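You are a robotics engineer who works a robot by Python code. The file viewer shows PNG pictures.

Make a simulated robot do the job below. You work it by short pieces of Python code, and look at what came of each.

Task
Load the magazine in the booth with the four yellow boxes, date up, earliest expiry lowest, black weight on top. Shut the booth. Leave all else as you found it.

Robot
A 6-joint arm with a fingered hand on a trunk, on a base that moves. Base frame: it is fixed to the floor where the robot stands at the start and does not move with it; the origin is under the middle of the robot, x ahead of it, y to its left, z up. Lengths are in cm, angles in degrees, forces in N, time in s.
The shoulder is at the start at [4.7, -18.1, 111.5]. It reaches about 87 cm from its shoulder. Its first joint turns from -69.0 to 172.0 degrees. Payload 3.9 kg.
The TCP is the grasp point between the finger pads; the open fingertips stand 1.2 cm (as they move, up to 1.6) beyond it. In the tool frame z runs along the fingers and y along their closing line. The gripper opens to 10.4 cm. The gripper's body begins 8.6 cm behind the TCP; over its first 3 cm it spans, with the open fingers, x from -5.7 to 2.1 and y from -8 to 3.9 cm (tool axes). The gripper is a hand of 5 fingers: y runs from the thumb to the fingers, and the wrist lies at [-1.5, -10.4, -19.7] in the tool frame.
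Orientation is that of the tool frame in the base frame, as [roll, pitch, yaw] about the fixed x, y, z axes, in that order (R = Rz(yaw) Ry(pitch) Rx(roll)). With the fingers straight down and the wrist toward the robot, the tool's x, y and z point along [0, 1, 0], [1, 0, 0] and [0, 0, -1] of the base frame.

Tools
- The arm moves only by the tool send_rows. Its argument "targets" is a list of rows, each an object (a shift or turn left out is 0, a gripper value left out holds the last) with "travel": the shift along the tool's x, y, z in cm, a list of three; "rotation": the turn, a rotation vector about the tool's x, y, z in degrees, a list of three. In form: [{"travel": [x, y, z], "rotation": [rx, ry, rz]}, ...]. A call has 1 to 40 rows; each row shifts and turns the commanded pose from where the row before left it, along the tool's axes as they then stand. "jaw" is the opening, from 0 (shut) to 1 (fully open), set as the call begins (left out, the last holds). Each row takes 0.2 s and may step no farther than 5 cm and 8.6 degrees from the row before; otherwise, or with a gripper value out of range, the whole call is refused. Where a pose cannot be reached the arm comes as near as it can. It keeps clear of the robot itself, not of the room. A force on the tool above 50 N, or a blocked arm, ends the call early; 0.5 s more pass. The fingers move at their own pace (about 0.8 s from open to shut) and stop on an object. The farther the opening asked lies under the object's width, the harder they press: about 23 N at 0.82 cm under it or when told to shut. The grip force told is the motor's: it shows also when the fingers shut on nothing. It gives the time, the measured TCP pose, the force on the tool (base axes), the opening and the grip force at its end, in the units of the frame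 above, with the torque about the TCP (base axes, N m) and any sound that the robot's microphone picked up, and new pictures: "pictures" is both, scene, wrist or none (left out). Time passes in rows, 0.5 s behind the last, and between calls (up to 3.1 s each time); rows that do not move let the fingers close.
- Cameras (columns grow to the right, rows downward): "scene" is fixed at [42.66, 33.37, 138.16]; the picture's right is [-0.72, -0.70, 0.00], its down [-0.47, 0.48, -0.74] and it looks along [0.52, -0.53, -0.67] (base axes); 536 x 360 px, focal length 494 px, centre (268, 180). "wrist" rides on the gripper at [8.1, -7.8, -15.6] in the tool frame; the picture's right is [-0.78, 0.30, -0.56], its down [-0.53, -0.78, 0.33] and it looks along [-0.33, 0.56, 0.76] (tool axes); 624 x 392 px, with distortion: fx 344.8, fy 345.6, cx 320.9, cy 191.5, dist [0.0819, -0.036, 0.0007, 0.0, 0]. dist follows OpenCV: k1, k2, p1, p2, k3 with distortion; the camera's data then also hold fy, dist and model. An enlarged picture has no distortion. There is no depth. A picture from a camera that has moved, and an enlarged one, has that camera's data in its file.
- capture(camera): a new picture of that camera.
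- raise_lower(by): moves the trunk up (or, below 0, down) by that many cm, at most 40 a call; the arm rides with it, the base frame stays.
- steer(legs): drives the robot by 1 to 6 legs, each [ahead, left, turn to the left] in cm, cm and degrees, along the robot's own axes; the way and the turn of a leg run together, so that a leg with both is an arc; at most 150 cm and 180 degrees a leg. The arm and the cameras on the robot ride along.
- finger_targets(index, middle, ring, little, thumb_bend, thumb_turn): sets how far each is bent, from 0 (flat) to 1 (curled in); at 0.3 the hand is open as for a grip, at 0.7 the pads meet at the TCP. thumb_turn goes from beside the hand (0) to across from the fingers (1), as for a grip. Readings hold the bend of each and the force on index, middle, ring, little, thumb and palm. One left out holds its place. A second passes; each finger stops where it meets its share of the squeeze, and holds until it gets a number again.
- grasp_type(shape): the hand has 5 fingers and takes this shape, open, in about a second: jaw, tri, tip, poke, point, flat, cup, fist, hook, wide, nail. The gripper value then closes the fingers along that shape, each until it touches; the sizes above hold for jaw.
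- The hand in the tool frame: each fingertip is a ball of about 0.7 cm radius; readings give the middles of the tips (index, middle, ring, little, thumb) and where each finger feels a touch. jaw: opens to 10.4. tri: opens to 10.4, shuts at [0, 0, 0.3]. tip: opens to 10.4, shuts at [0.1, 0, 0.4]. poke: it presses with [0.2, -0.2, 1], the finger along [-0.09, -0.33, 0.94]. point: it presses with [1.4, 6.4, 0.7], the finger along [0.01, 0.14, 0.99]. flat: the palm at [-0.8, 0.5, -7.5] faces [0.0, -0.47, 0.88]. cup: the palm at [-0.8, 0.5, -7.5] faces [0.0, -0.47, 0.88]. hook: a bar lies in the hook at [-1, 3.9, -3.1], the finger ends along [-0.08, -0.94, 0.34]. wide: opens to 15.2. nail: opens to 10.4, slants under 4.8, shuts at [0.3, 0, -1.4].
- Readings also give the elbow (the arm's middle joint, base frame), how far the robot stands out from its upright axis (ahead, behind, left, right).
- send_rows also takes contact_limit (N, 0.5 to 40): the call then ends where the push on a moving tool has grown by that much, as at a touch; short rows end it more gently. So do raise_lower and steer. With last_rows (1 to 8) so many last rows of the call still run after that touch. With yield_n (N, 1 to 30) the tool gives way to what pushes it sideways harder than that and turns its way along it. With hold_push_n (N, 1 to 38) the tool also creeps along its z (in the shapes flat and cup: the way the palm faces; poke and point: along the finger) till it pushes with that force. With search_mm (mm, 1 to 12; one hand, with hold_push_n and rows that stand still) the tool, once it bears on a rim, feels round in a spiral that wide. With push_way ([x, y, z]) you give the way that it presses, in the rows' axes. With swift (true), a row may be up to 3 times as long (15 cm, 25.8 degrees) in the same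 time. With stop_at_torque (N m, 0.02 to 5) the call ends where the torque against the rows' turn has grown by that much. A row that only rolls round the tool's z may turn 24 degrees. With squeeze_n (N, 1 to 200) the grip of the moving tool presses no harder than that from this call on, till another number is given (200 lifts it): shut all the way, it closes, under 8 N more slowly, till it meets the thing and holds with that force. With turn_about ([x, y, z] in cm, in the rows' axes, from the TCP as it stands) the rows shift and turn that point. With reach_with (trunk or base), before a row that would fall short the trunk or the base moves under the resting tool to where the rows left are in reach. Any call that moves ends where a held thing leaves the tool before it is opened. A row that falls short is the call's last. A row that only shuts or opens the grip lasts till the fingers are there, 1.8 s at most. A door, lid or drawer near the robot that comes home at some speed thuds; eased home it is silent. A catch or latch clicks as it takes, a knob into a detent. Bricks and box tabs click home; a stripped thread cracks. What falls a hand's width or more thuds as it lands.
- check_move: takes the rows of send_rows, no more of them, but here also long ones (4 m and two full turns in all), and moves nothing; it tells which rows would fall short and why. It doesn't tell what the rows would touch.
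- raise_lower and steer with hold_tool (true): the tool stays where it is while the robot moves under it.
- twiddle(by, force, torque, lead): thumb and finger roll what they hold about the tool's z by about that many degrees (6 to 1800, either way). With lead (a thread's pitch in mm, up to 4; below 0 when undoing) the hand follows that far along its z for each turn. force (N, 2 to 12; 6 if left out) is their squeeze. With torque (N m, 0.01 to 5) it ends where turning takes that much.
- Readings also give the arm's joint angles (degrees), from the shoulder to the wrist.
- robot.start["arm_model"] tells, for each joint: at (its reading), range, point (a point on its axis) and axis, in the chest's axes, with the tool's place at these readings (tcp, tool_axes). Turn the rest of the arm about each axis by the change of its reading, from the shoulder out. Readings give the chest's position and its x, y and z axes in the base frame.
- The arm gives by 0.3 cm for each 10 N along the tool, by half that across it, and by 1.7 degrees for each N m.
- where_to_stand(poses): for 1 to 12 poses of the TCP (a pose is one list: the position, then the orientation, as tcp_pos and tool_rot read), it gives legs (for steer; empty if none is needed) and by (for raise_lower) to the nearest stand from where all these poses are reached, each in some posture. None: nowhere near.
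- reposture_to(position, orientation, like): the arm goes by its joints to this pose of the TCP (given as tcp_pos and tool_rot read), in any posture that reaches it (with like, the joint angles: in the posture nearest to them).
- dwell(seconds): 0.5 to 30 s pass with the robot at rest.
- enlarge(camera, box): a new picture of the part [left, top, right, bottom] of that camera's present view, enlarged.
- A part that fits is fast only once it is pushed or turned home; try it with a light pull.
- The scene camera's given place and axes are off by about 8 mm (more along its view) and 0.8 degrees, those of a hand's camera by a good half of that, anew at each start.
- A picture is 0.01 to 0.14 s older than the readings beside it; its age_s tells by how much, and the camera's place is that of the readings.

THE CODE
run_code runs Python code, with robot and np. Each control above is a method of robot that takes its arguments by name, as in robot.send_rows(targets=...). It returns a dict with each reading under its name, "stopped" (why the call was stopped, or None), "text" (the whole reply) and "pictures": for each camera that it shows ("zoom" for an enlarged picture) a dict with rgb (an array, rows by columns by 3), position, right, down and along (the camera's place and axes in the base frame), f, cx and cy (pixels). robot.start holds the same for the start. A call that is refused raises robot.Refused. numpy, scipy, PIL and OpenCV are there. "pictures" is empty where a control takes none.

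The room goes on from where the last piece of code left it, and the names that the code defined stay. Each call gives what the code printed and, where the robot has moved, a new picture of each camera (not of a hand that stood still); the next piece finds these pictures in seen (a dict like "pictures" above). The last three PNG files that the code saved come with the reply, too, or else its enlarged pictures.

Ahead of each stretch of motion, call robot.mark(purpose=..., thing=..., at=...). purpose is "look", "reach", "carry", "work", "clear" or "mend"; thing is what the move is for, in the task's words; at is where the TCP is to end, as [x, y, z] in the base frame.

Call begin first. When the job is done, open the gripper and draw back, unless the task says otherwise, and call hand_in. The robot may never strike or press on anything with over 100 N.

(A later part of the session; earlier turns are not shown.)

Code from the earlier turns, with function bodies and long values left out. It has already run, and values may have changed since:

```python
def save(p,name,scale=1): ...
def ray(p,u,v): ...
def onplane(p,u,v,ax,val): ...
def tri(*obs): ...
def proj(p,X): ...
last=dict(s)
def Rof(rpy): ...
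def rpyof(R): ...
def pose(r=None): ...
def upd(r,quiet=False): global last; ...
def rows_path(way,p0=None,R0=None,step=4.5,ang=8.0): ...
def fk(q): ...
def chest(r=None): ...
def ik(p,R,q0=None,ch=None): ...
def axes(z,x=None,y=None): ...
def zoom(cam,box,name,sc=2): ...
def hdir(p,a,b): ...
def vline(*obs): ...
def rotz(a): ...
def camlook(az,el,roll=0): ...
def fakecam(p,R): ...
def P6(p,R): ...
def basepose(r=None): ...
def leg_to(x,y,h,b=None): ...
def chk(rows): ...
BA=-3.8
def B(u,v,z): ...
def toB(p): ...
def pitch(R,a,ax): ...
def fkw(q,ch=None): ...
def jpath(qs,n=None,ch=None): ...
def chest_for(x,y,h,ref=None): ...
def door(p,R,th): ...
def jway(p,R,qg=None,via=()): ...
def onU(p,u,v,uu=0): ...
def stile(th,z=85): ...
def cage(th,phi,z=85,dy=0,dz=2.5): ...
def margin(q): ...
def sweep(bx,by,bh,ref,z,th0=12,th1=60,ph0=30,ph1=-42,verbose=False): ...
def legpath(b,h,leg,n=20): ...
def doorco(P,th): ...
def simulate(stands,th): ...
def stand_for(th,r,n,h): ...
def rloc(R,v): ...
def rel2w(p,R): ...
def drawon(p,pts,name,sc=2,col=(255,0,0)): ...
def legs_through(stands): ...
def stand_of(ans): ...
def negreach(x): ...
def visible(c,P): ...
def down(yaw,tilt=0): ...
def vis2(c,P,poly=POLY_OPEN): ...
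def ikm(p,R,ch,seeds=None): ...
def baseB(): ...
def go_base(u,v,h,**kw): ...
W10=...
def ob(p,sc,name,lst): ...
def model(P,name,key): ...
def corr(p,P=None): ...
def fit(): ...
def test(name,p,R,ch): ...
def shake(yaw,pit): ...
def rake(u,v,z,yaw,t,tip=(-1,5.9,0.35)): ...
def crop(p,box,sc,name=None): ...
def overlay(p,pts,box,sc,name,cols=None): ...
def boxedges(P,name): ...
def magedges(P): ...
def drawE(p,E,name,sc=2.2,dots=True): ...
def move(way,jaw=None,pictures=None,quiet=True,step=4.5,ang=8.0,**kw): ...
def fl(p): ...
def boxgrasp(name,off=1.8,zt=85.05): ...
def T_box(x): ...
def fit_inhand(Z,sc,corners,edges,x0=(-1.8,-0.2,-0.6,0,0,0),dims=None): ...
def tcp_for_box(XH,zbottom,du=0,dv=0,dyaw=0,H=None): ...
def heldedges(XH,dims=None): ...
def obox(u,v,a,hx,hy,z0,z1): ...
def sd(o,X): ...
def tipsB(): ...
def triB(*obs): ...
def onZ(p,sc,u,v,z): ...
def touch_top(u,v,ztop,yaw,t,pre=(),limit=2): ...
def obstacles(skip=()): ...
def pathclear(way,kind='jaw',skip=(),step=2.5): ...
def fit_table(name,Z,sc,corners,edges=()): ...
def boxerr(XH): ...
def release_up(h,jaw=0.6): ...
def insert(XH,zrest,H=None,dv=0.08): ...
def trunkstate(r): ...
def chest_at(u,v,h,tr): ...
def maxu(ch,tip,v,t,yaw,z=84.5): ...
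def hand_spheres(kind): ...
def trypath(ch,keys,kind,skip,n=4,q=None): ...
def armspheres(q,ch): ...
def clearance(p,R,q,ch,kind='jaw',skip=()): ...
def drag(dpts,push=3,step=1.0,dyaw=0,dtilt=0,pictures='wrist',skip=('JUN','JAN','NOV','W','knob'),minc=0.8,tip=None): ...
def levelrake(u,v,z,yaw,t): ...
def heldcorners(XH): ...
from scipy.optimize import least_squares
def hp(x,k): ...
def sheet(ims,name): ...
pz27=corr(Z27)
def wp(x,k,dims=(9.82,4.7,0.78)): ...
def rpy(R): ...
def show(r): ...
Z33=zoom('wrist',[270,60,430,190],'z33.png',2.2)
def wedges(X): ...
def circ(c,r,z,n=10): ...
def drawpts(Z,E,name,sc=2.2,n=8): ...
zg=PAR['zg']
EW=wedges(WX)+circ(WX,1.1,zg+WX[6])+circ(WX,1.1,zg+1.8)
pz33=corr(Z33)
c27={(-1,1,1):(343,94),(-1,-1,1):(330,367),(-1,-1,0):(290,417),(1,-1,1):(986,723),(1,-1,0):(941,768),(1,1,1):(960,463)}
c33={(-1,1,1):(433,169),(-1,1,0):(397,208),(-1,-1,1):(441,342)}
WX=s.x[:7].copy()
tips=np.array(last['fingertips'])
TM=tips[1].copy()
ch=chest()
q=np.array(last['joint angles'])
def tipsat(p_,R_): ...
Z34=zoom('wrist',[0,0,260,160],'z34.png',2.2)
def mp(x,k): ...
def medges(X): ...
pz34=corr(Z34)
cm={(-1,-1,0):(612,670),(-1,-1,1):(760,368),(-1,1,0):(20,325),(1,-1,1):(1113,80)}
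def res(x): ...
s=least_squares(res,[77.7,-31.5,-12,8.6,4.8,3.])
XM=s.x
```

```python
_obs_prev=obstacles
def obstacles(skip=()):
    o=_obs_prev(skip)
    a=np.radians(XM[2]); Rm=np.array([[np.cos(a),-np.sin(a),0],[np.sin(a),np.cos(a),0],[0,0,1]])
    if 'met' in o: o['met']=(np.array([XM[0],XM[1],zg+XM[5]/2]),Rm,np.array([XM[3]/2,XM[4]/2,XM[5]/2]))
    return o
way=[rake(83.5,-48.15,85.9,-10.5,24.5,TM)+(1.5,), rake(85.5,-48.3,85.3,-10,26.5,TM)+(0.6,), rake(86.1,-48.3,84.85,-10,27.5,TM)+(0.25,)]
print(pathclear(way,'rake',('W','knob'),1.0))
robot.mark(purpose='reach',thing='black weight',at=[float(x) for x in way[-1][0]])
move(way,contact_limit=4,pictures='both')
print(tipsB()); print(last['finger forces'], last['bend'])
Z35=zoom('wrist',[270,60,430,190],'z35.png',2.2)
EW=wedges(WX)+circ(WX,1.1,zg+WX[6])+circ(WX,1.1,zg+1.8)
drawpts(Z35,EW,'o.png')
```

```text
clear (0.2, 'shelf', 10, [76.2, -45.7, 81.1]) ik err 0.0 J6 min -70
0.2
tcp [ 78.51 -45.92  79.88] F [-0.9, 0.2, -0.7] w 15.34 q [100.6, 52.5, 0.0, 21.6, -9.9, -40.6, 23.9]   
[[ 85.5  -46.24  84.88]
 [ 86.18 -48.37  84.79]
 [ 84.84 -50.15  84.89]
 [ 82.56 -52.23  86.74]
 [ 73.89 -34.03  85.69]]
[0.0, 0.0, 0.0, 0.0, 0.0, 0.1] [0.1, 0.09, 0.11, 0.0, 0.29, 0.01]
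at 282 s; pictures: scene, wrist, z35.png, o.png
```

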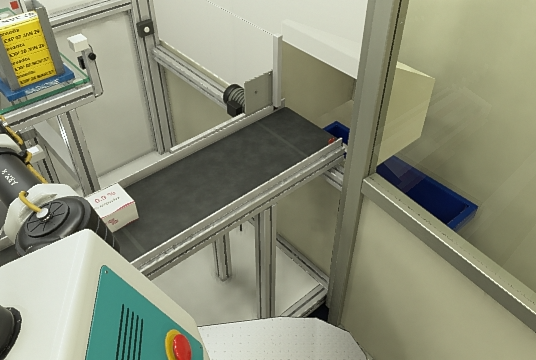

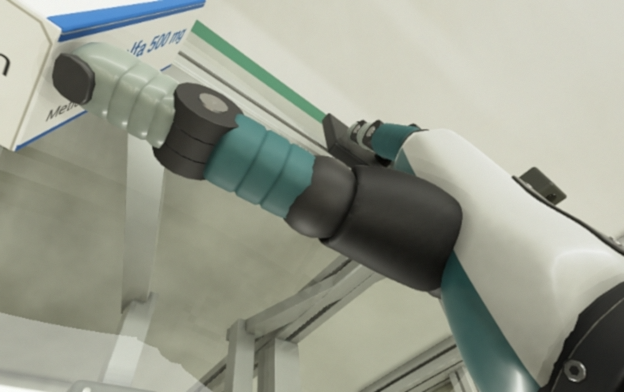

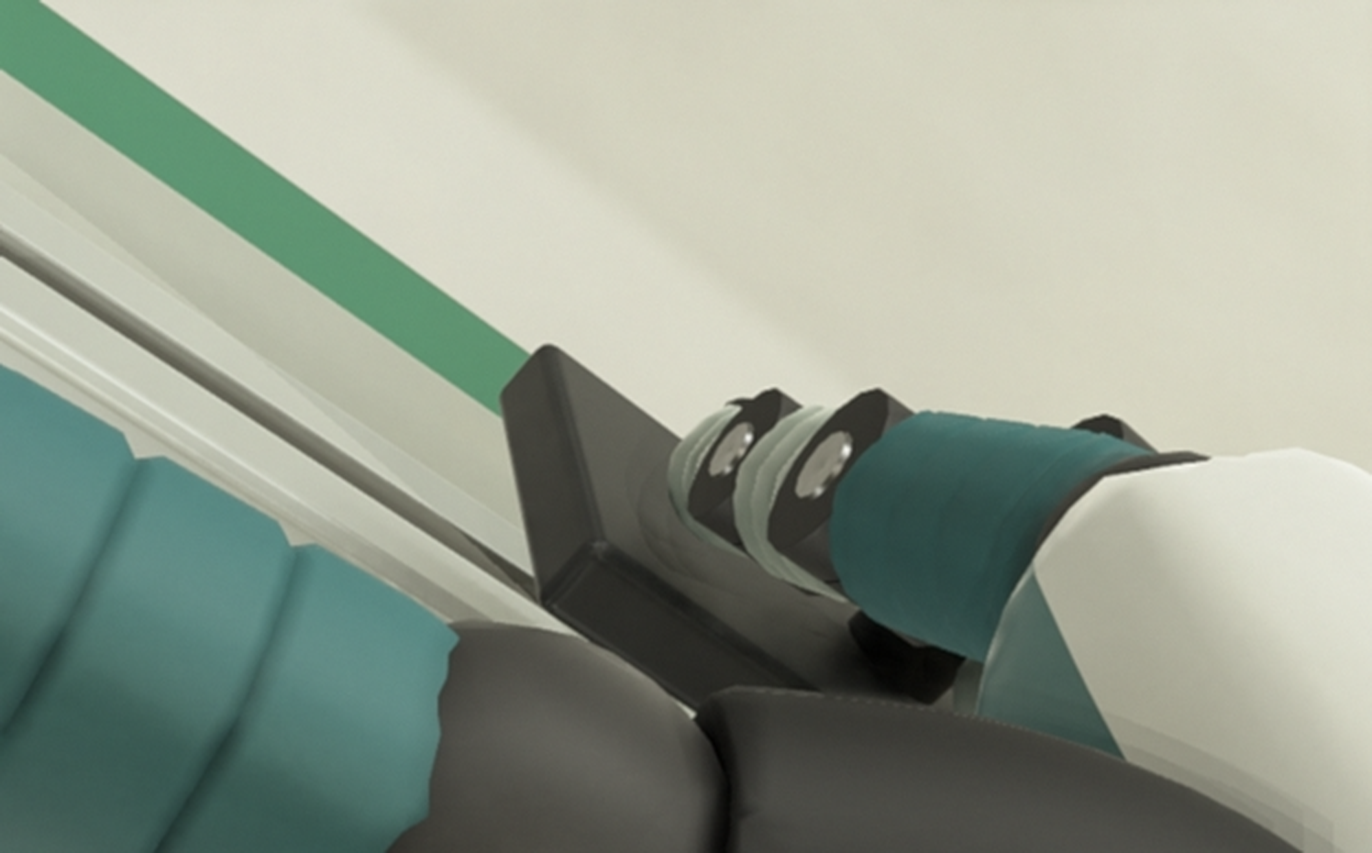

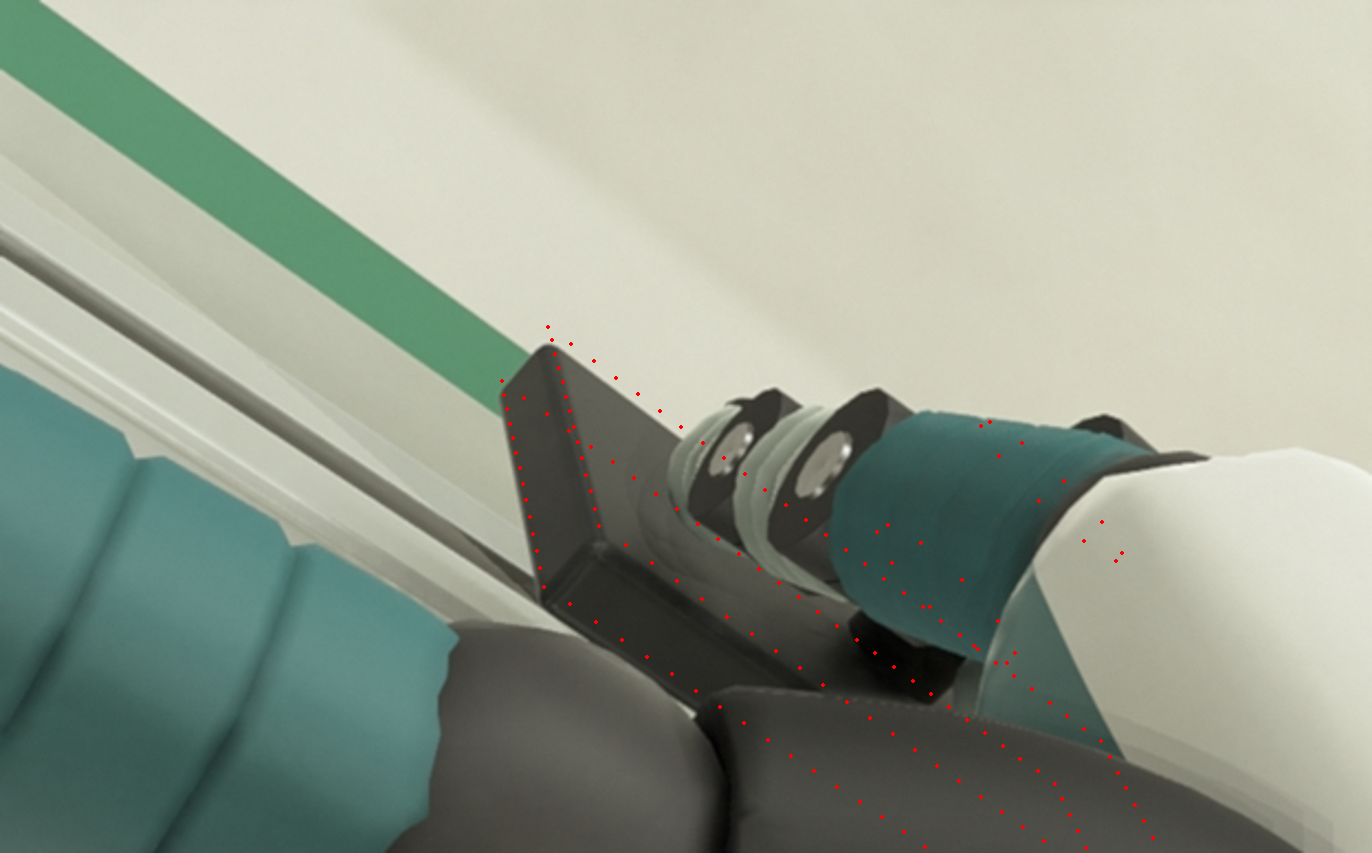

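```python
Z36=zoom('wrist',[0,0,260,160],'z36.png',2.2)
drawpts(Z36,medges(XM),'o.png')
ZS=zoom('scene',[0,60,160,260],'zs.png',2.4)
print(last['fingertips'])
p,R=pose(); q=np.array(last['joint angles']); ch=chest()
print(clearance(p,R,q,ch,'rake',('W','knob')))
S=np.array(armspheres(q,ch)); print(np.c_[[toB(s[:3]) for s in S],S[:,3]].round(1))
```

```text
[[0.9, 8.46, -1.27], [-1.08, 9.35, -0.72], [-3.07, 8.49, -1.27], [-5.51, 7.66, -3.78], [10.91, -3.22, -8.19]]
(0.8, 'shelf', 10)
[[ -3.2 -41.9  89.7   5.5]
 [  3.4 -41.7  89.2   5.5]
 [ 10.  -41.4  88.7   5.5]
 [ 16.6 -41.2  88.2   5.5]
 [ 23.2 -40.9  87.8   5.5]
 [ 29.9 -40.7  87.3   5.5]
 [ 30.5 -41.2  84.4   4.5]
 [ 33.5 -40.9  85.1   4. ]
 [ 36.4 -40.7  85.7   3.6]
 [ 39.4 -40.4  86.3   3.4]
 [ 42.3 -40.1  87.    3.4]
 [ 45.3 -39.8  87.6   3.4]
 [ 48.2 -39.5  88.2   3.6]
 [ 51.2 -39.2  88.9   4. ]
 [ 54.1 -38.9  89.5   4.2]
 [ 57.1 -38.6  90.1   4.2]
 [ 60.  -38.4  90.7   4.5]
 [ 60.1 -41.2  91.9   4.5]
 [ 60.1 -44.1  93.    4.5]]
at 282 s; pictures: z36.png, o.png, zs.png
```

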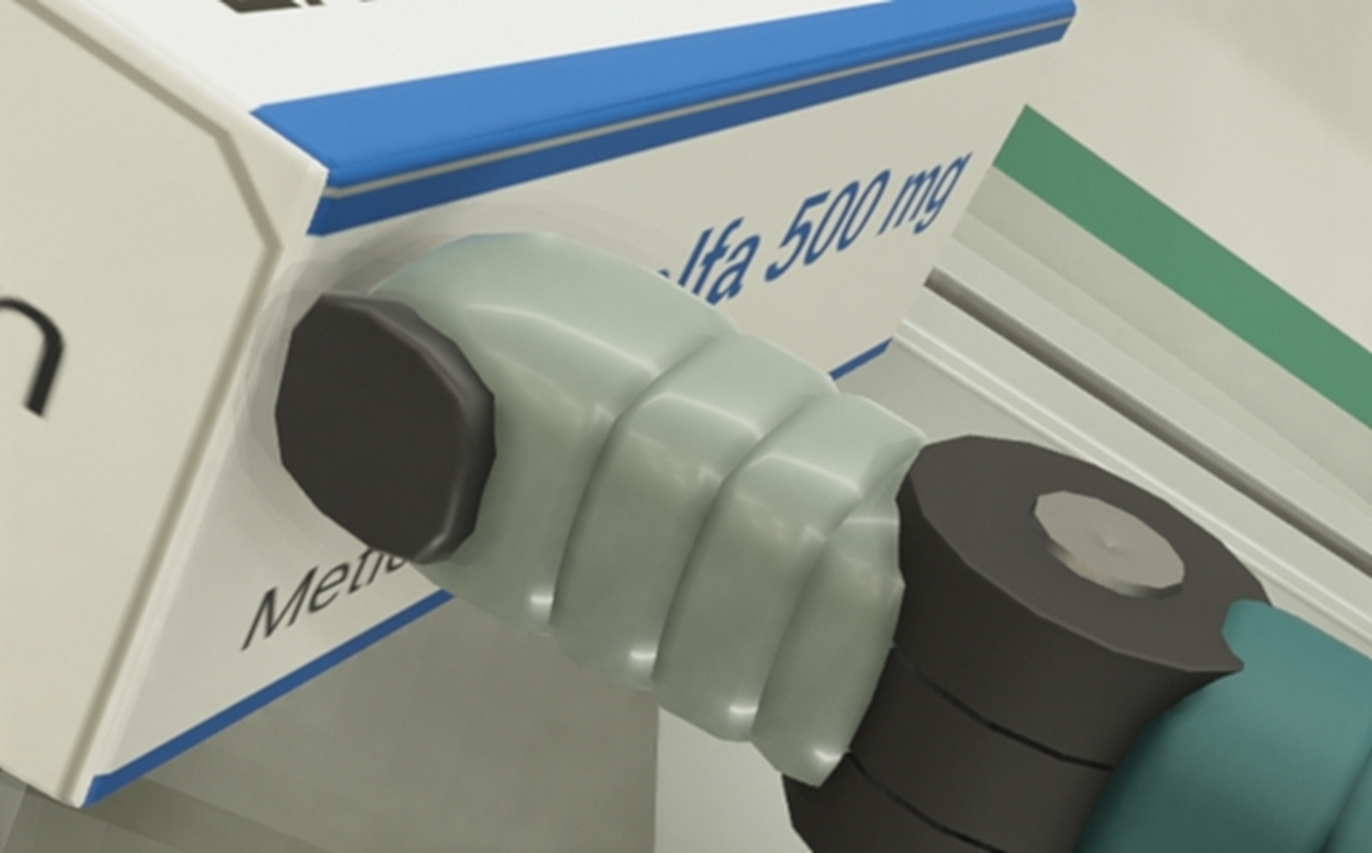

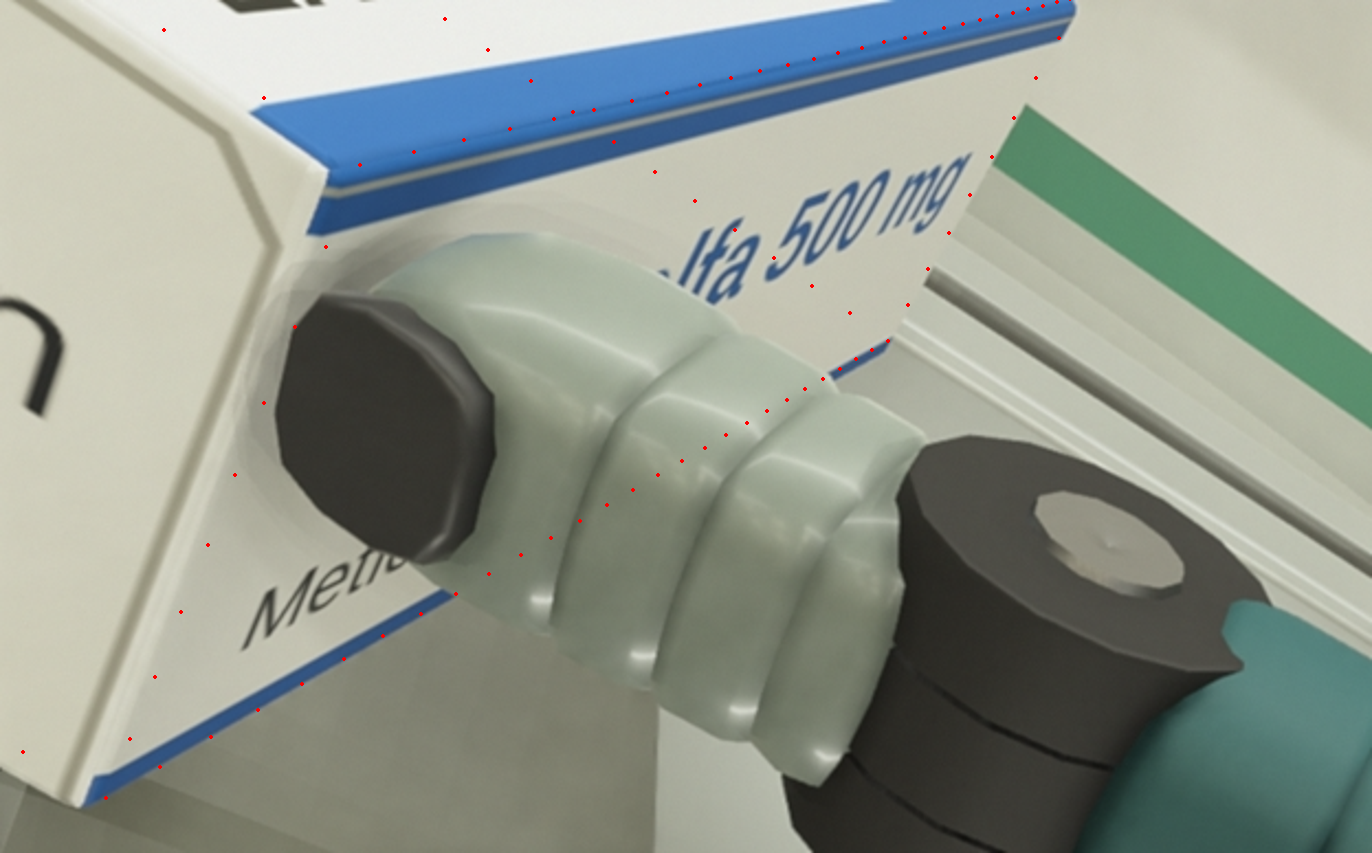

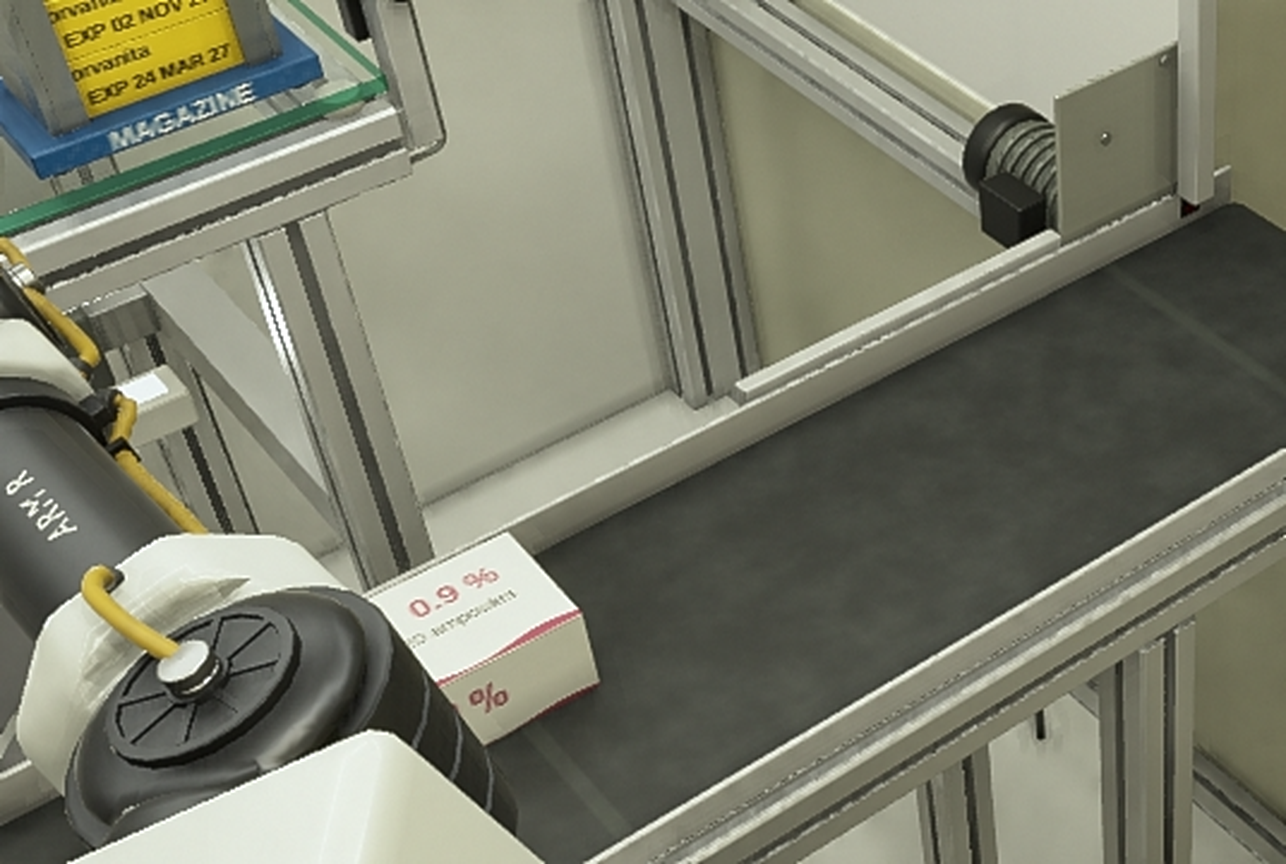

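```python
robot.mark(purpose='work',thing='black weight',at=[float(x) for x in rake(68,-44,84.5,-25,8,TM)[0]])
r=robot.finger_targets(index=0.2,middle=0.2); upd(r)
print(r['text'][:700]); print(tipsB())
Z37=zoom('wrist',[270,60,430,190],'z37.png',2.2)
drawpts(Z37,EW,'o.png')
```

```text
tcp [ 78.63 -45.76  80.44] F [-0.7, 0.1, 8.0] q [100.4, 52.5, 0.0, 21.7, -10.9, -39.4, 24.7] None 
time: 283.7
tcp_pos: [170.22, 12.43, 80.44]
tool_rot: [151.2, 0.0, 76.0]
contact_force: [-0.7, 0.1, 8.0]
mean force: [0.59, 0.06, 4.62]
wrist_torque: [-0.17, -0.62, -0.07]
width: 14.99
finger_force: 7.1
shape: fingers
bend: [0.21, 0.19, 0.12, 0.0, 0.29, 0.01]
finger forces: [4.0, 6.2, 4.2, 0.0, 0.1, 0.0]
fingertips: [[0.66, 7.14, -0.26], [-1.11, 7.73, 0.02], [-2.99, 8.41, -1.31], [-5.51, 7.66, -3.78], [10.91, -3.22, -8.19]]
touch: [[0.64, 6.87, 0.2], [-1.13, 7.53, 0.47], [-2.7, 9.09, -0.9], -, -]
joint angles: [100.4, 52.5, 0.0, 21.7, -10.9, -39.4, 24.7]
elbow: [121.24, 20.82, 87.44]
trunk travel left (down, up): [-4.4, 41.3]
robot x, y, heading: [66.94, 23.29, 50.6]
stands out: [64.7, 28.8,
[[ 84.78 -46.2   84.11]
 [ 85.11 -48.05  84.15]
 [ 84.73 -49.9   85.64]
 [ 82.46 -52.05  87.44]
 [ 73.9  -33.82  86.07]]
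at 284 s; pictures: scene, wrist, z37.png, o.png
```

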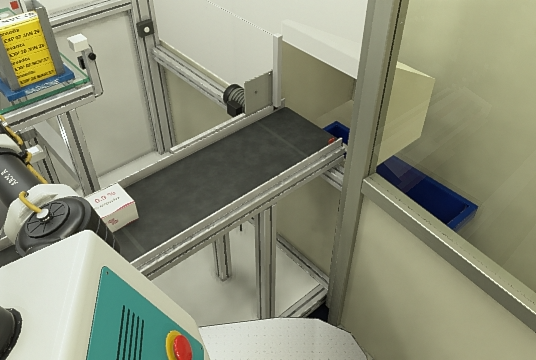

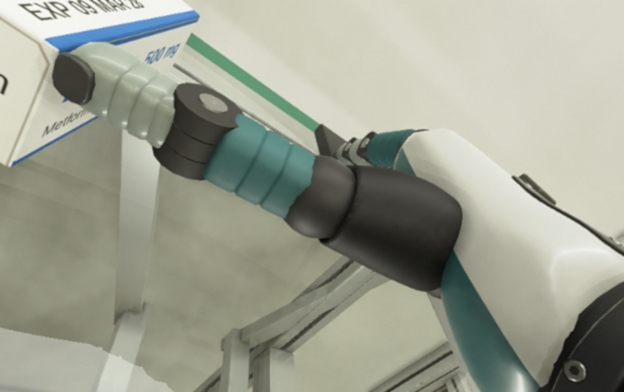

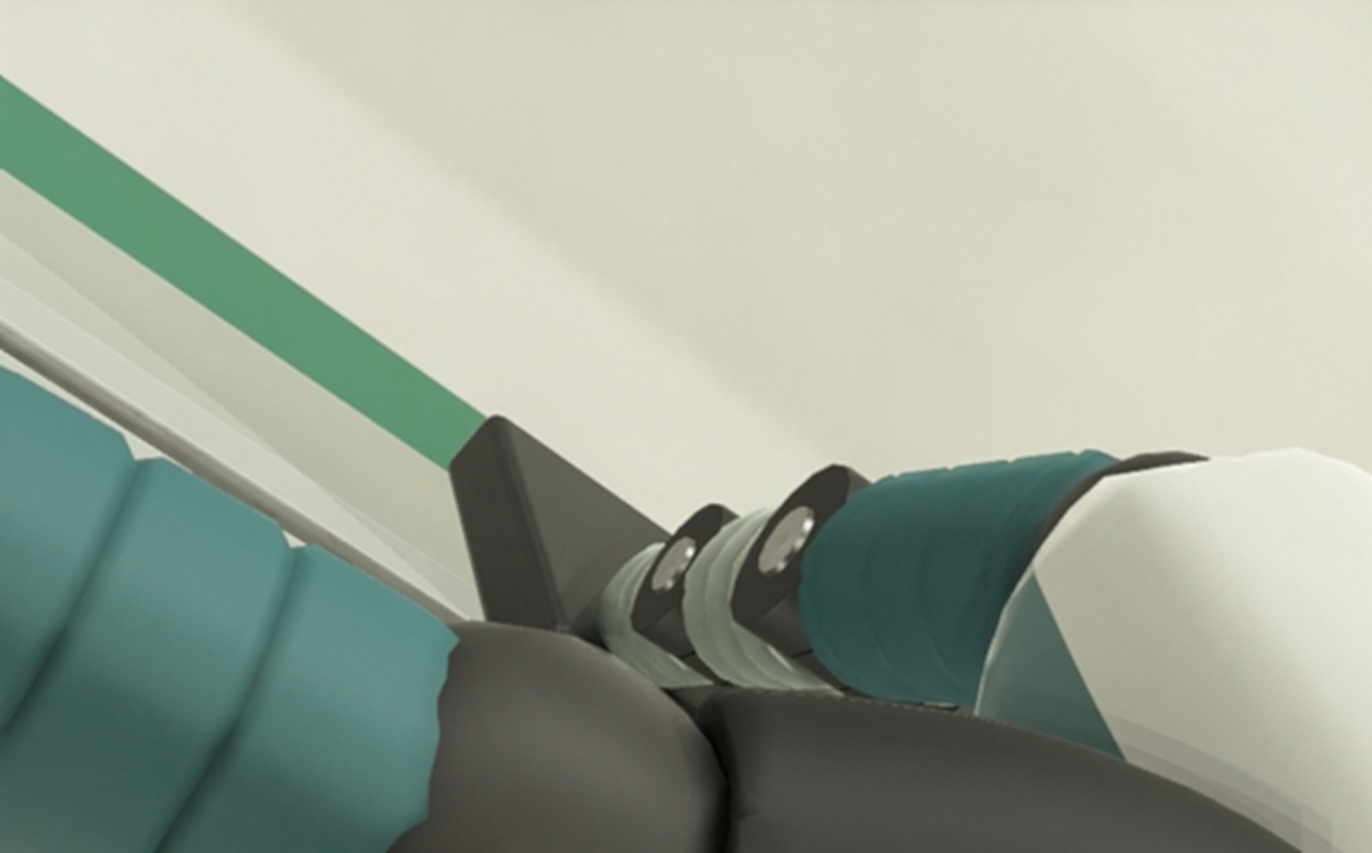

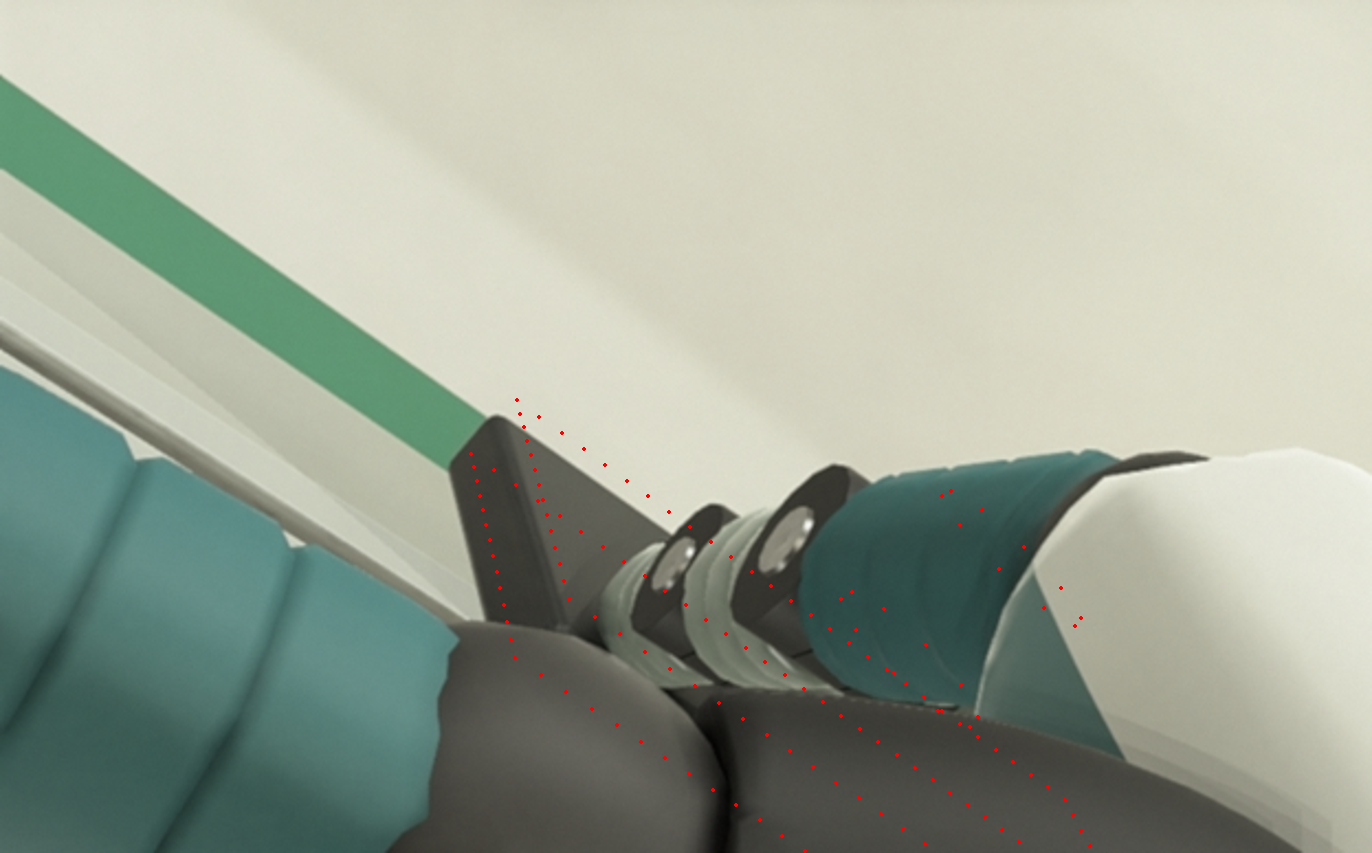

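```python
r=robot.finger_targets(ring=0.18); upd(r)
print(r['finger forces'],r['bend'],r['contact_force']); print(tipsB())
def yawtilt(R):
    y=R[:,0]; yaw=np.degrees(np.arctan2(y[1],y[0]))-90-BA
    t=np.degrees(np.arccos(-R[2,2])); return yaw,t
TM=np.array(last['fingertips'][1]); m0=tipsB()[1]; y0,t0=yawtilt(pose()[1]); print(m0,y0,t0)
q=np.array(last['joint angles']); ch=chest()
for du,t in ((0,t0),(1,t0-3.5),(2,t0-6.5),(3,t0-9),(4,t0-11),(6,t0-14),(9,t0-18),(13,t0-22),(17,t0-25)):
    p_,R_=rake(m0[0]-du,m0[1],m0[2],y0,t,TM); q=ik(p_,R_,q,ch)[0]
    print(du,round(t,1),q.round(0),clearance(p_,R_,q,ch,'rake',('W','knob','met')))
```

```text
tcp [ 78.54 -45.92  80.63] F [0.3, -1.0, 10.4] q [100.6, 52.5, 0.0, 21.7, -10.7, -39.3, 24.4] None 
[4.7, 5.8, 0.0, 0.0, 0.0, 0.0] [0.21, 0.2, 0.18, 0.0, 0.29, 0.01] [0.3, -1.0, 10.4]
[[ 84.53 -46.15  84.16]
 [ 85.   -48.06  84.2 ]
 [ 84.24 -50.1   84.91]
 [ 82.4  -52.19  87.63]
 [ 73.77 -34.    86.26]]
[ 85.   -48.06  84.2 ] -9.999999999999996 28.80000000000004
0 28.8 [101.  52.   0.  20. -12. -38.  25.] (1.1, 'shelf', 10)
1 25.3 [ 99.  53.   0.  26.  -7. -46.  22.] (1.4, 'shelf', 10)
2 22.3 [ 97.  54.   0.  31.  -4. -53.  21.] (1.7, 'shelf', 10)
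3 19.8 [ 96.  54.   0.  35.  -1. -58.  20.] (2.0, 'shelf', 10)
4 17.8 [ 94.  55.   0.  39.   1. -63.  20.] (2.1, 'shelf', 10)
6 14.8 [ 88.  57.   0.  48.   6. -71.  22.] (2.2, 'shelf', 10)
9 10.8 [ 81.  61.   0.  58.  14. -82.  25.] (2.9, 'shelf', 10)
13 6.8 [ 68.  70.   0.  72.  29. -90.  35.] (3.0, 'mag', 18)
17 3.8 [ 53.  83.   0.  82.  47. -92.  47.] (2.7, 'mag', 21)
at 285 s; pictures: scene, wrist
```

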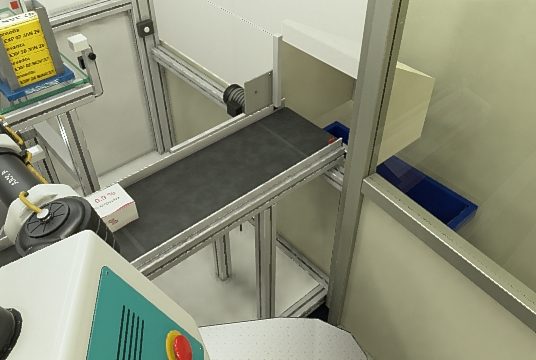

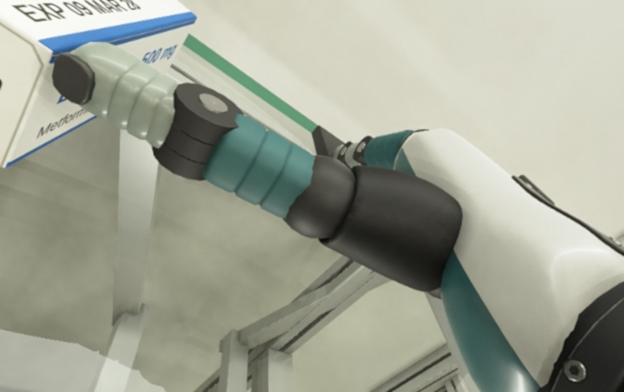

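```python
def dragto(keys,push=10,step=0.3):
    p,R=pose(); TM=np.array(last['fingertips'][1]); m0=tipsB()[1]; y0,t0=yawtilt(R)
    K=[(m0[0],m0[1],y0,t0)]+list(keys); way=[]
    for a,b in zip(K[:-1],K[1:]):
        a=np.array(a);b=np.array(b); st=step if np.isscalar(step) else step[len(way)>0]
        n=max(1,int(np.ceil(np.linalg.norm(b[:2]-a[:2])/st)))
        for i in range(1,n+1):
            k=a+(b-a)*i/n; way.append(rake(k[0],k[1],m0[2],k[2],k[3],TM))
    c=pathclear(way,'rake',('W','knob','met'))
    if c<0.8: raise RuntimeError('clearance')
    print(len(way),'rows')
    move(way,hold_push_n=push,push_way=[float(x) for x in R.T@np.array([0,0,-1.0])],pictures='wrist')
    print(last['finger forces'],last['bend'],last.get('mean force')); print(tipsB())
dragto([(84,-48.1,-10,25.8),(83,-48.1,-10,23),(81,-48.1,-10,18.5)],step=0.3)
Z38=zoom('wrist',[270,60,430,190],'z38.png',2.2)
```

```text
clear (0.9, 'shelf', 10, [77.9, -45.9, 80.8]) ik err 0.0 J6 min -63
15 rows
tcp [ 74.13 -45.79  81.58] F [2.1, 0.1, 10.4] w 15.01 q [89.9, 56.2, 0.0, 43.1, 3.1, -63.7, 22.0]   ('touch', [[0.82, 7.2, 0.12], [-1.1, 7.65, 0.27], None, None, None])
[0.4, 9.2, 0.1, 0.0, 0.1, 0.1] [0.2, 0.19, 0.18, 0.0, 0.29, 0.01] None
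[[ 81.   -46.22  84.45]
 [ 81.25 -48.14  84.16]
 [ 80.45 -50.09  84.72]
 [ 79.09 -52.26  87.65]
 [ 70.43 -34.04  88.27]]
at 289 s; pictures: scene, wrist, z38.png
```

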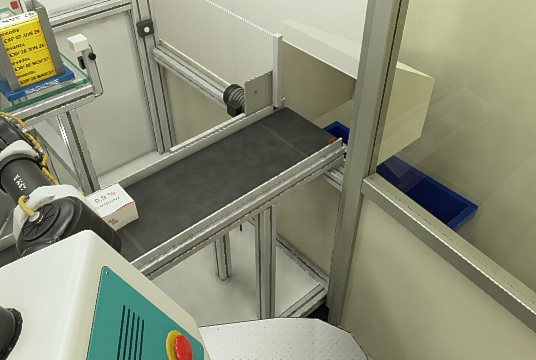

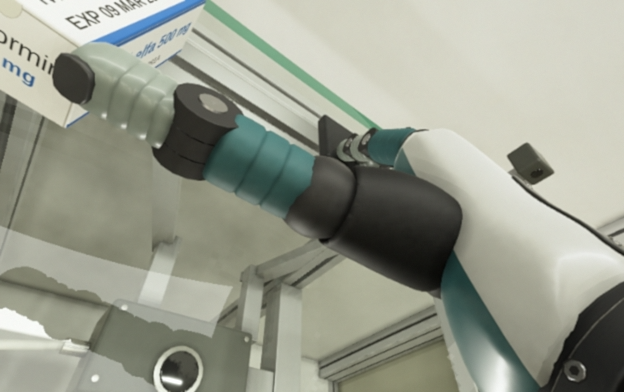

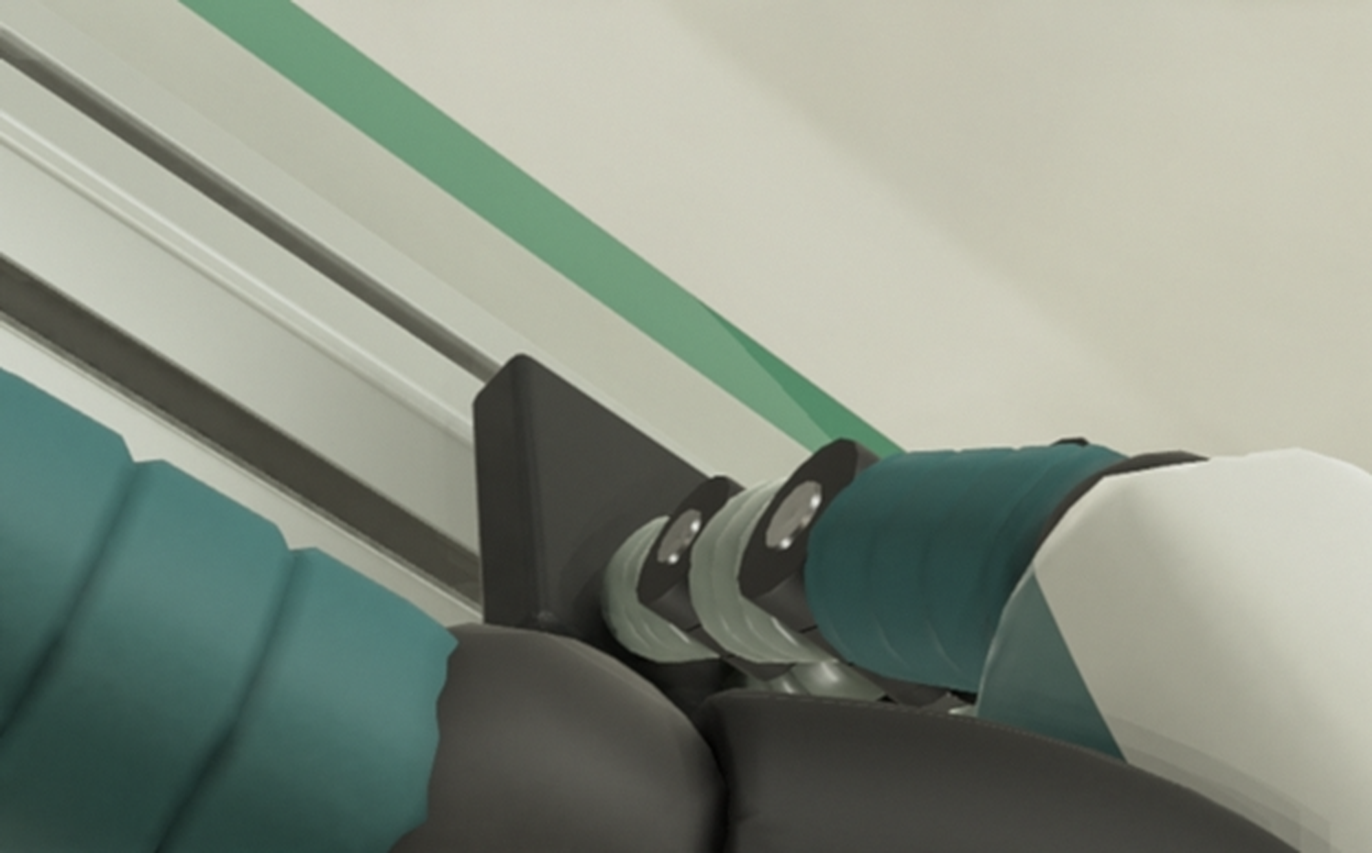

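```python
def fitW(Z,cc,ed=(),x0=None,kt=None,sc=2.2,dz=-0.1):
    pz_=corr(Z); d=WX[3:6]
    P=lambda x,k: np.ravel(proj(pz_,wp(x[:3],k,d)+[0,0,x[3]]))*sc
    def res(x):
        o=[]
        for k,uv in cc.items(): o+=list(P(x,k)-np.array(uv))
        for k1,k2,uv in ed:
            a=P(x,k1);b=P(x,k2);dd=(b-a)/np.linalg.norm(b-a);e=np.array(uv)-a;o.append(dd[0]*e[1]-dd[1]*e[0])
        if kt is not None: o+=list(np.ravel(proj(pz_,B(x[0],x[1],zg+WX[6]+x[3])))*sc-np.array(kt))
        o.append((x[3]-dz)*50)
        return np.array(o)
    s=least_squares(res,list(x0)+[dz]); print('W',s.x.round(2),s.fun.round(1)); return s.x
xw=fitW(Z38,{(-1,1,1):(521,351),(-1,1,0):(473,402),(-1,-1,1):(540,616)},[((-1,1,1),(1,1,1),(700,472)),((-1,1,0),(-1,-1,0),(485,620))],(83,-50,-90),dz=-0.15)
def inW(P,xw):
    a=np.radians(xw[2]); e1=np.array([np.cos(a),np.sin(a)]); e2=np.array([-np.sin(a),np.cos(a)]); d=P[:2]-xw[:2]
    return np.array([d@e1,d@e2]).round(2)
print([inW(t_,xw) for t_ in tipsB()[:3]])
# grip reach at L
ch=chest(); q=np.array(last['joint angles'])
for u,v in ((72,-48),(70,-48),(68,-47),(66,-46),(64,-46)):
  for yaw in (0,-15,-30):
    o=[]
    for t in (0,6,12):
        p_=B(u,v,85.9); R_=down(BA+yaw,t); q2,e=ik(p_,R_,np.array([80,55,0,55,10,-90,30.]),ch)[:2]
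        o.append((q2[[0,1,3,4,5]].round(0).tolist(),round(float(np.max(e)),1),clearance(p_,R_,q2,ch,'jaw',('W','knob','shelf'))[0]))
    print(u,v,yaw,o)
```

```text
W [ 82.85 -50.06 -89.83  -0.15] [-0.9  0.3  0.8 -0.4  0.5 -0.3 -0.6 -0.2  0.2]
[array([-3.84, -1.84]), array([-1.92, -1.59]), array([ 0.03, -2.4 ])]
72 -48 0 [([130.0, 53.0, 10.0, -12.0, -67.0], 2.6, 3.9), ([130.0, 54.0, 10.0, -11.0, -63.0], 1.0, 3.6), ([110.0, 57.0, 32.0, 5.0, -70.0], 0.0, 2.5)]
72 -48 -15 [([130.0, 52.0, 7.0, -22.0, -66.0], 2.4, 5.2), ([129.0, 51.0, 7.0, -23.0, -63.0], 0.8, 5.3), ([110.0, 53.0, 30.0, -10.0, -69.0], 0.0, 4.6)]
72 -48 -30 [([129.0, 50.0, 5.0, -31.0, -68.0], 2.8, 6.8), ([128.0, 49.0, 5.0, -35.0, -65.0], 1.4, 7.3), ([127.0, 49.0, 4.0, -38.0, -61.0], 0.0, 7.9)]
70 -48 0 [([132.0, 53.0, 10.0, -13.0, -70.0], 1.2, 4.2), ([116.0, 56.0, 28.0, 1.0, -75.0], 0.0, 3.4), ([93.0, 62.0, 50.0, 17.0, -78.0], 0.0, 1.3)]
70 -48 -15 [([131.0, 51.0, 7.0, -23.0, -69.0], 1.0, 5.5), ([114.0, 53.0, 28.0, -11.0, -76.0], 0.0, 5.0), ([96.0, 57.0, 47.0, 1.0, -79.0], 0.0, 3.7)]
70 -48 -30 [([130.0, 50.0, 5.0, -32.0, -71.0], 1.4, 7.0), ([127.0, 49.0, 8.0, -33.0, -69.0], 0.0, 7.5), ([104.0, 52.0, 36.0, -19.0, -78.0], 0.0, 7.0)]
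68 -47 0 [([121.0, 54.0, 24.0, -4.0, -80.0], 0.0, 4.6), ([98.0, 60.0, 48.0, 14.0, -85.0], 0.0, 2.7), ([79.0, 68.0, 63.0, 27.0, -81.0], 0.0, 1.1)]
68 -47 -15 [([118.0, 52.0, 25.0, -13.0, -81.0], 0.0, 6.0), ([100.0, 56.0, 46.0, -0.0, -86.0], 0.0, 4.8), ([86.0, 61.0, 59.0, 8.0, -85.0], 0.0, 4.0)]
68 -47 -30 [([130.0, 49.0, 6.0, -32.0, -75.0], 0.0, 8.0), ([106.0, 51.0, 37.0, -17.0, -85.0], 0.0, 7.5), ([94.0, 53.0, 49.0, -12.0, -86.0], 0.0, 7.4)]
66 -46 0 [([103.0, 57.0, 46.0, 10.0, -92.0], 0.0, 4.2), ([86.0, 64.0, 61.0, 23.0, -90.0], 0.0, 2.8), ([60.0, 79.0, 74.0, 42.0, -79.0], 0.0, 1.7)]
66 -46 -15 [([104.0, 54.0, 44.0, -2.0, -92.0], 0.0, 5.9), ([90.0, 59.0, 58.0, 7.0, -92.0], 0.0, 5.1), ([76.0, 64.0, 69.0, 14.0, -90.0], 0.0, 4.8)]
66 -46 -30 [([108.0, 51.0, 37.0, -15.0, -91.0], 0.0, 7.7), ([97.0, 53.0, 50.0, -10.0, -93.0], 0.0, 7.1), ([87.0, 55.0, 60.0, -7.0, -93.0], 0.0, 6.6)]
64 -46 0 [([91.0, 62.0, 59.0, 21.0, -97.0], 0.0, 3.7), ([70.0, 74.0, 73.0, 38.0, -90.0], 0.0, 2.7), ([55.0, 84.0, 78.0, 47.0, -80.0], 1.1, 2.3)]
64 -46 -15 [([93.0, 58.0, 57.0, 7.0, -99.0], 0.0, 5.2), ([80.0, 64.0, 69.0, 16.0, -97.0], 0.0, 4.6), ([62.0, 74.0, 79.0, 28.0, -91.0], 0.0, 4.3)]
64 -46 -30 [([99.0, 53.0, 50.0, -7.0, -99.0], 0.0, 5.9), ([89.0, 56.0, 61.0, -4.0, -99.0], 0.0, 5.5), ([79.0, 59.0, 69.0, -1.0, -98.0], 0.0, 5.2)]
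at 289 s; pictures: none, as the robot has not moved
```

```python
bu,bv,bh=baseB()
def best(p_,R_,ch):
    b=None
    for s0 in ([60,45,0,85,15,-100,25],[50,70,0,90,30,-95,45],[80,40,0,70,-10,-90,30]):
        q2,e=ik(p_,R_,np.array(s0,float),ch)[:2]; e=float(np.max(e))
        if b is None or e<b[1]-0.01: b=(q2,e)
    return b
for h in (bh,44):
 for tr in (0,8):
  ch_=chest_at(bu,bv,h,tr)
  for yaw in (0,-15,-30):
    o=[]
    for t in (6,12,18):
        oo=[]
        for z in (98.9,104):
            p_=B(49.5,-57.6,z); R_=down(BA+yaw,t); q2,e=best(p_,R_,ch_)
            oo.append((q2[[0,1,3,4,5]].round(0).astype(int).tolist(),round(e,1)))
        o.append((t,oo))
    print(round(h),tr,yaw,o)
```

```text
55 0 0 [(6, [([32, 85, 74, 56, -92], 9.5), ([43, 84, 76, 52, -100], 8.0)]), (12, [([30, 84, 77, 52, -91], 11.0), ([42, 83, 78, 49, -98], 9.6)]), (18, [([28, 83, 81, 46, -90], 12.5), ([40, 83, 81, 45, -97], 11.1)])]
55 0 -15 [(6, [([28, 83, 82, 46, -99], 8.4), ([39, 82, 82, 43, -106], 7.0)]), (12, [([25, 82, 86, 39, -99], 9.4), ([37, 81, 85, 38, -105], 8.2)]), (18, [([21, 81, 90, 31, -99], 10.4), ([34, 81, 89, 32, -104], 9.3)])]
55 0 -30 [(6, [([25, 82, 86, 39, -106], 6.6), ([36, 81, 86, 36, -112], 5.4)]), (12, [([22, 80, 89, 32, -107], 7.2), ([33, 80, 89, 30, -112], 6.1)]), (18, [([18, 79, 93, 25, -107], 7.6), ([29, 79, 92, 24, -111], 6.8)])]
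55 8 0 [(6, [([6, 85, 77, 58, -75], 9.3), ([18, 85, 77, 57, -85], 8.9)]), (12, [([3, 84, 82, 49, -75], 10.6), ([16, 84, 80, 51, -84], 10.3)]), (18, [([-2, 82, 88, 35, -75], 11.6), ([13, 83, 85, 42, -83], 11.6)])]
55 8 -15 [(6, [([3, 83, 85, 46, -85], 7.8), ([15, 83, 84, 46, -93], 7.6)]), (12, [([0, 81, 89, 36, -86], 8.5), ([12, 82, 88, 38, -93], 8.5)]), (18, [([-5, 80, 94, 25, -87], 9.0), ([8, 80, 92, 29, -93], 9.2)])]
55 8 -30 [(6, [([2, 82, 88, 40, -93], 5.8), ([13, 82, 87, 40, -101], 5.6)]), (12, [([-1, 81, 92, 32, -95], 6.0), ([10, 80, 91, 33, -101], 6.1)]), (18, [([-5, 79, 95, 24, -96], 6.0), ([6, 79, 94, 25, -102], 6.4)])]
44 0 0 [(6, [([23, 83, 95, 54, -83], 3.8), ([32, 83, 96, 55, -89], 2.7)]), (12, [([21, 82, 98, 47, -81], 5.0), ([30, 82, 98, 50, -87], 4.0)]), (18, [([19, 81, 101, 39, -80], 6.2), ([29, 81, 100, 43, -86], 5.3)])]
44 0 -15 [(6, [([21, 81, 100, 45, -91], 2.2), ([30, 81, 100, 46, -96], 1.2)]), (12, [([19, 80, 102, 37, -90], 3.0), ([28, 80, 102, 39, -95], 2.2)]), (18, [([16, 79, 105, 29, -90], 3.7), ([26, 79, 105, 32, -95], 3.0)])]
44 0 -30 [(6, [([20, 80, 102, 40, -98], 0.2), ([43, 65, 97, 23, -112], 0.0)]), (12, [([18, 79, 105, 32, -98], 0.6), ([33, 71, 103, 26, -107], 0.0)]), (18, [([15, 77, 107, 25, -98], 0.9), ([24, 77, 107, 26, -102], 0.3)])]
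44 8 0 [(6, [([2, 83, 96, 48, -67], 2.8), ([11, 83, 96, 52, -75], 2.7)]), (12, [([-1, 82, 98, 39, -66], 3.8), ([9, 82, 98, 44, -74], 3.9)]), (18, [([-4, 80, 100, 29, -64], 4.6), ([7, 81, 100, 35, -72], 4.9)])]
44 8 -15 [(6, [([1, 81, 99, 40, -77], 1.1), ([10, 81, 100, 43, -84], 1.1)]), (12, [([-1, 80, 102, 32, -76], 1.7), ([8, 80, 102, 35, -83], 1.8)]), (18, [([-5, 79, 104, 22, -76], 2.1), ([5, 79, 104, 27, -83], 2.4)])]
44 8 -30 [(6, [([17, 63, 97, 23, -96], 0.0), ([26, 63, 96, 22, -102], 0.0)]), (12, [([13, 64, 100, 17, -94], 0.0), ([20, 65, 100, 19, -99], 0.0)]), (18, [([10, 63, 101, 10, -92], 0.0), ([15, 66, 103, 13, -97], 0.0)])]
at 289 s; pictures: none, as the robot has not moved
```

```python
dragto([(80.2,-48.1,-10.3,17.8),(76,-47.6,-12,12.5),(67,-46.3,-18,5.5)],push=9,step=(0.4,0.8))
Z39=zoom('wrist',[270,60,430,190],'z39.png',2.2)
```

```text
clear (1.3, 'shelf', 10, [73.4, -45.7, 81.7]) ik err 0.0 J6 min -99
21 rows
tcp [ 59.92 -42.72  83.76] F [0.7, 1.9, 7.5] w 15.01 q [59.7, 73.6, 0.0, 87.1, 31.7, -102.0, 52.6]   ('touch', [None, [-0.9, 8.02, 0.69], None, None, None])
[0.0, 7.2, 0.0, 0.1, 0.1, 0.1] [0.19, 0.2, 0.18, 0.0, 0.29, 0.01] None
[[ 67.1  -44.19  84.78]
 [ 66.94 -45.87  84.36]
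 [ 66.15 -47.99  85.12]
 [ 65.22 -50.18  88.2 ]
 [ 59.53 -31.18  91.59]]
at 294 s; pictures: scene, wrist, z39.png
```

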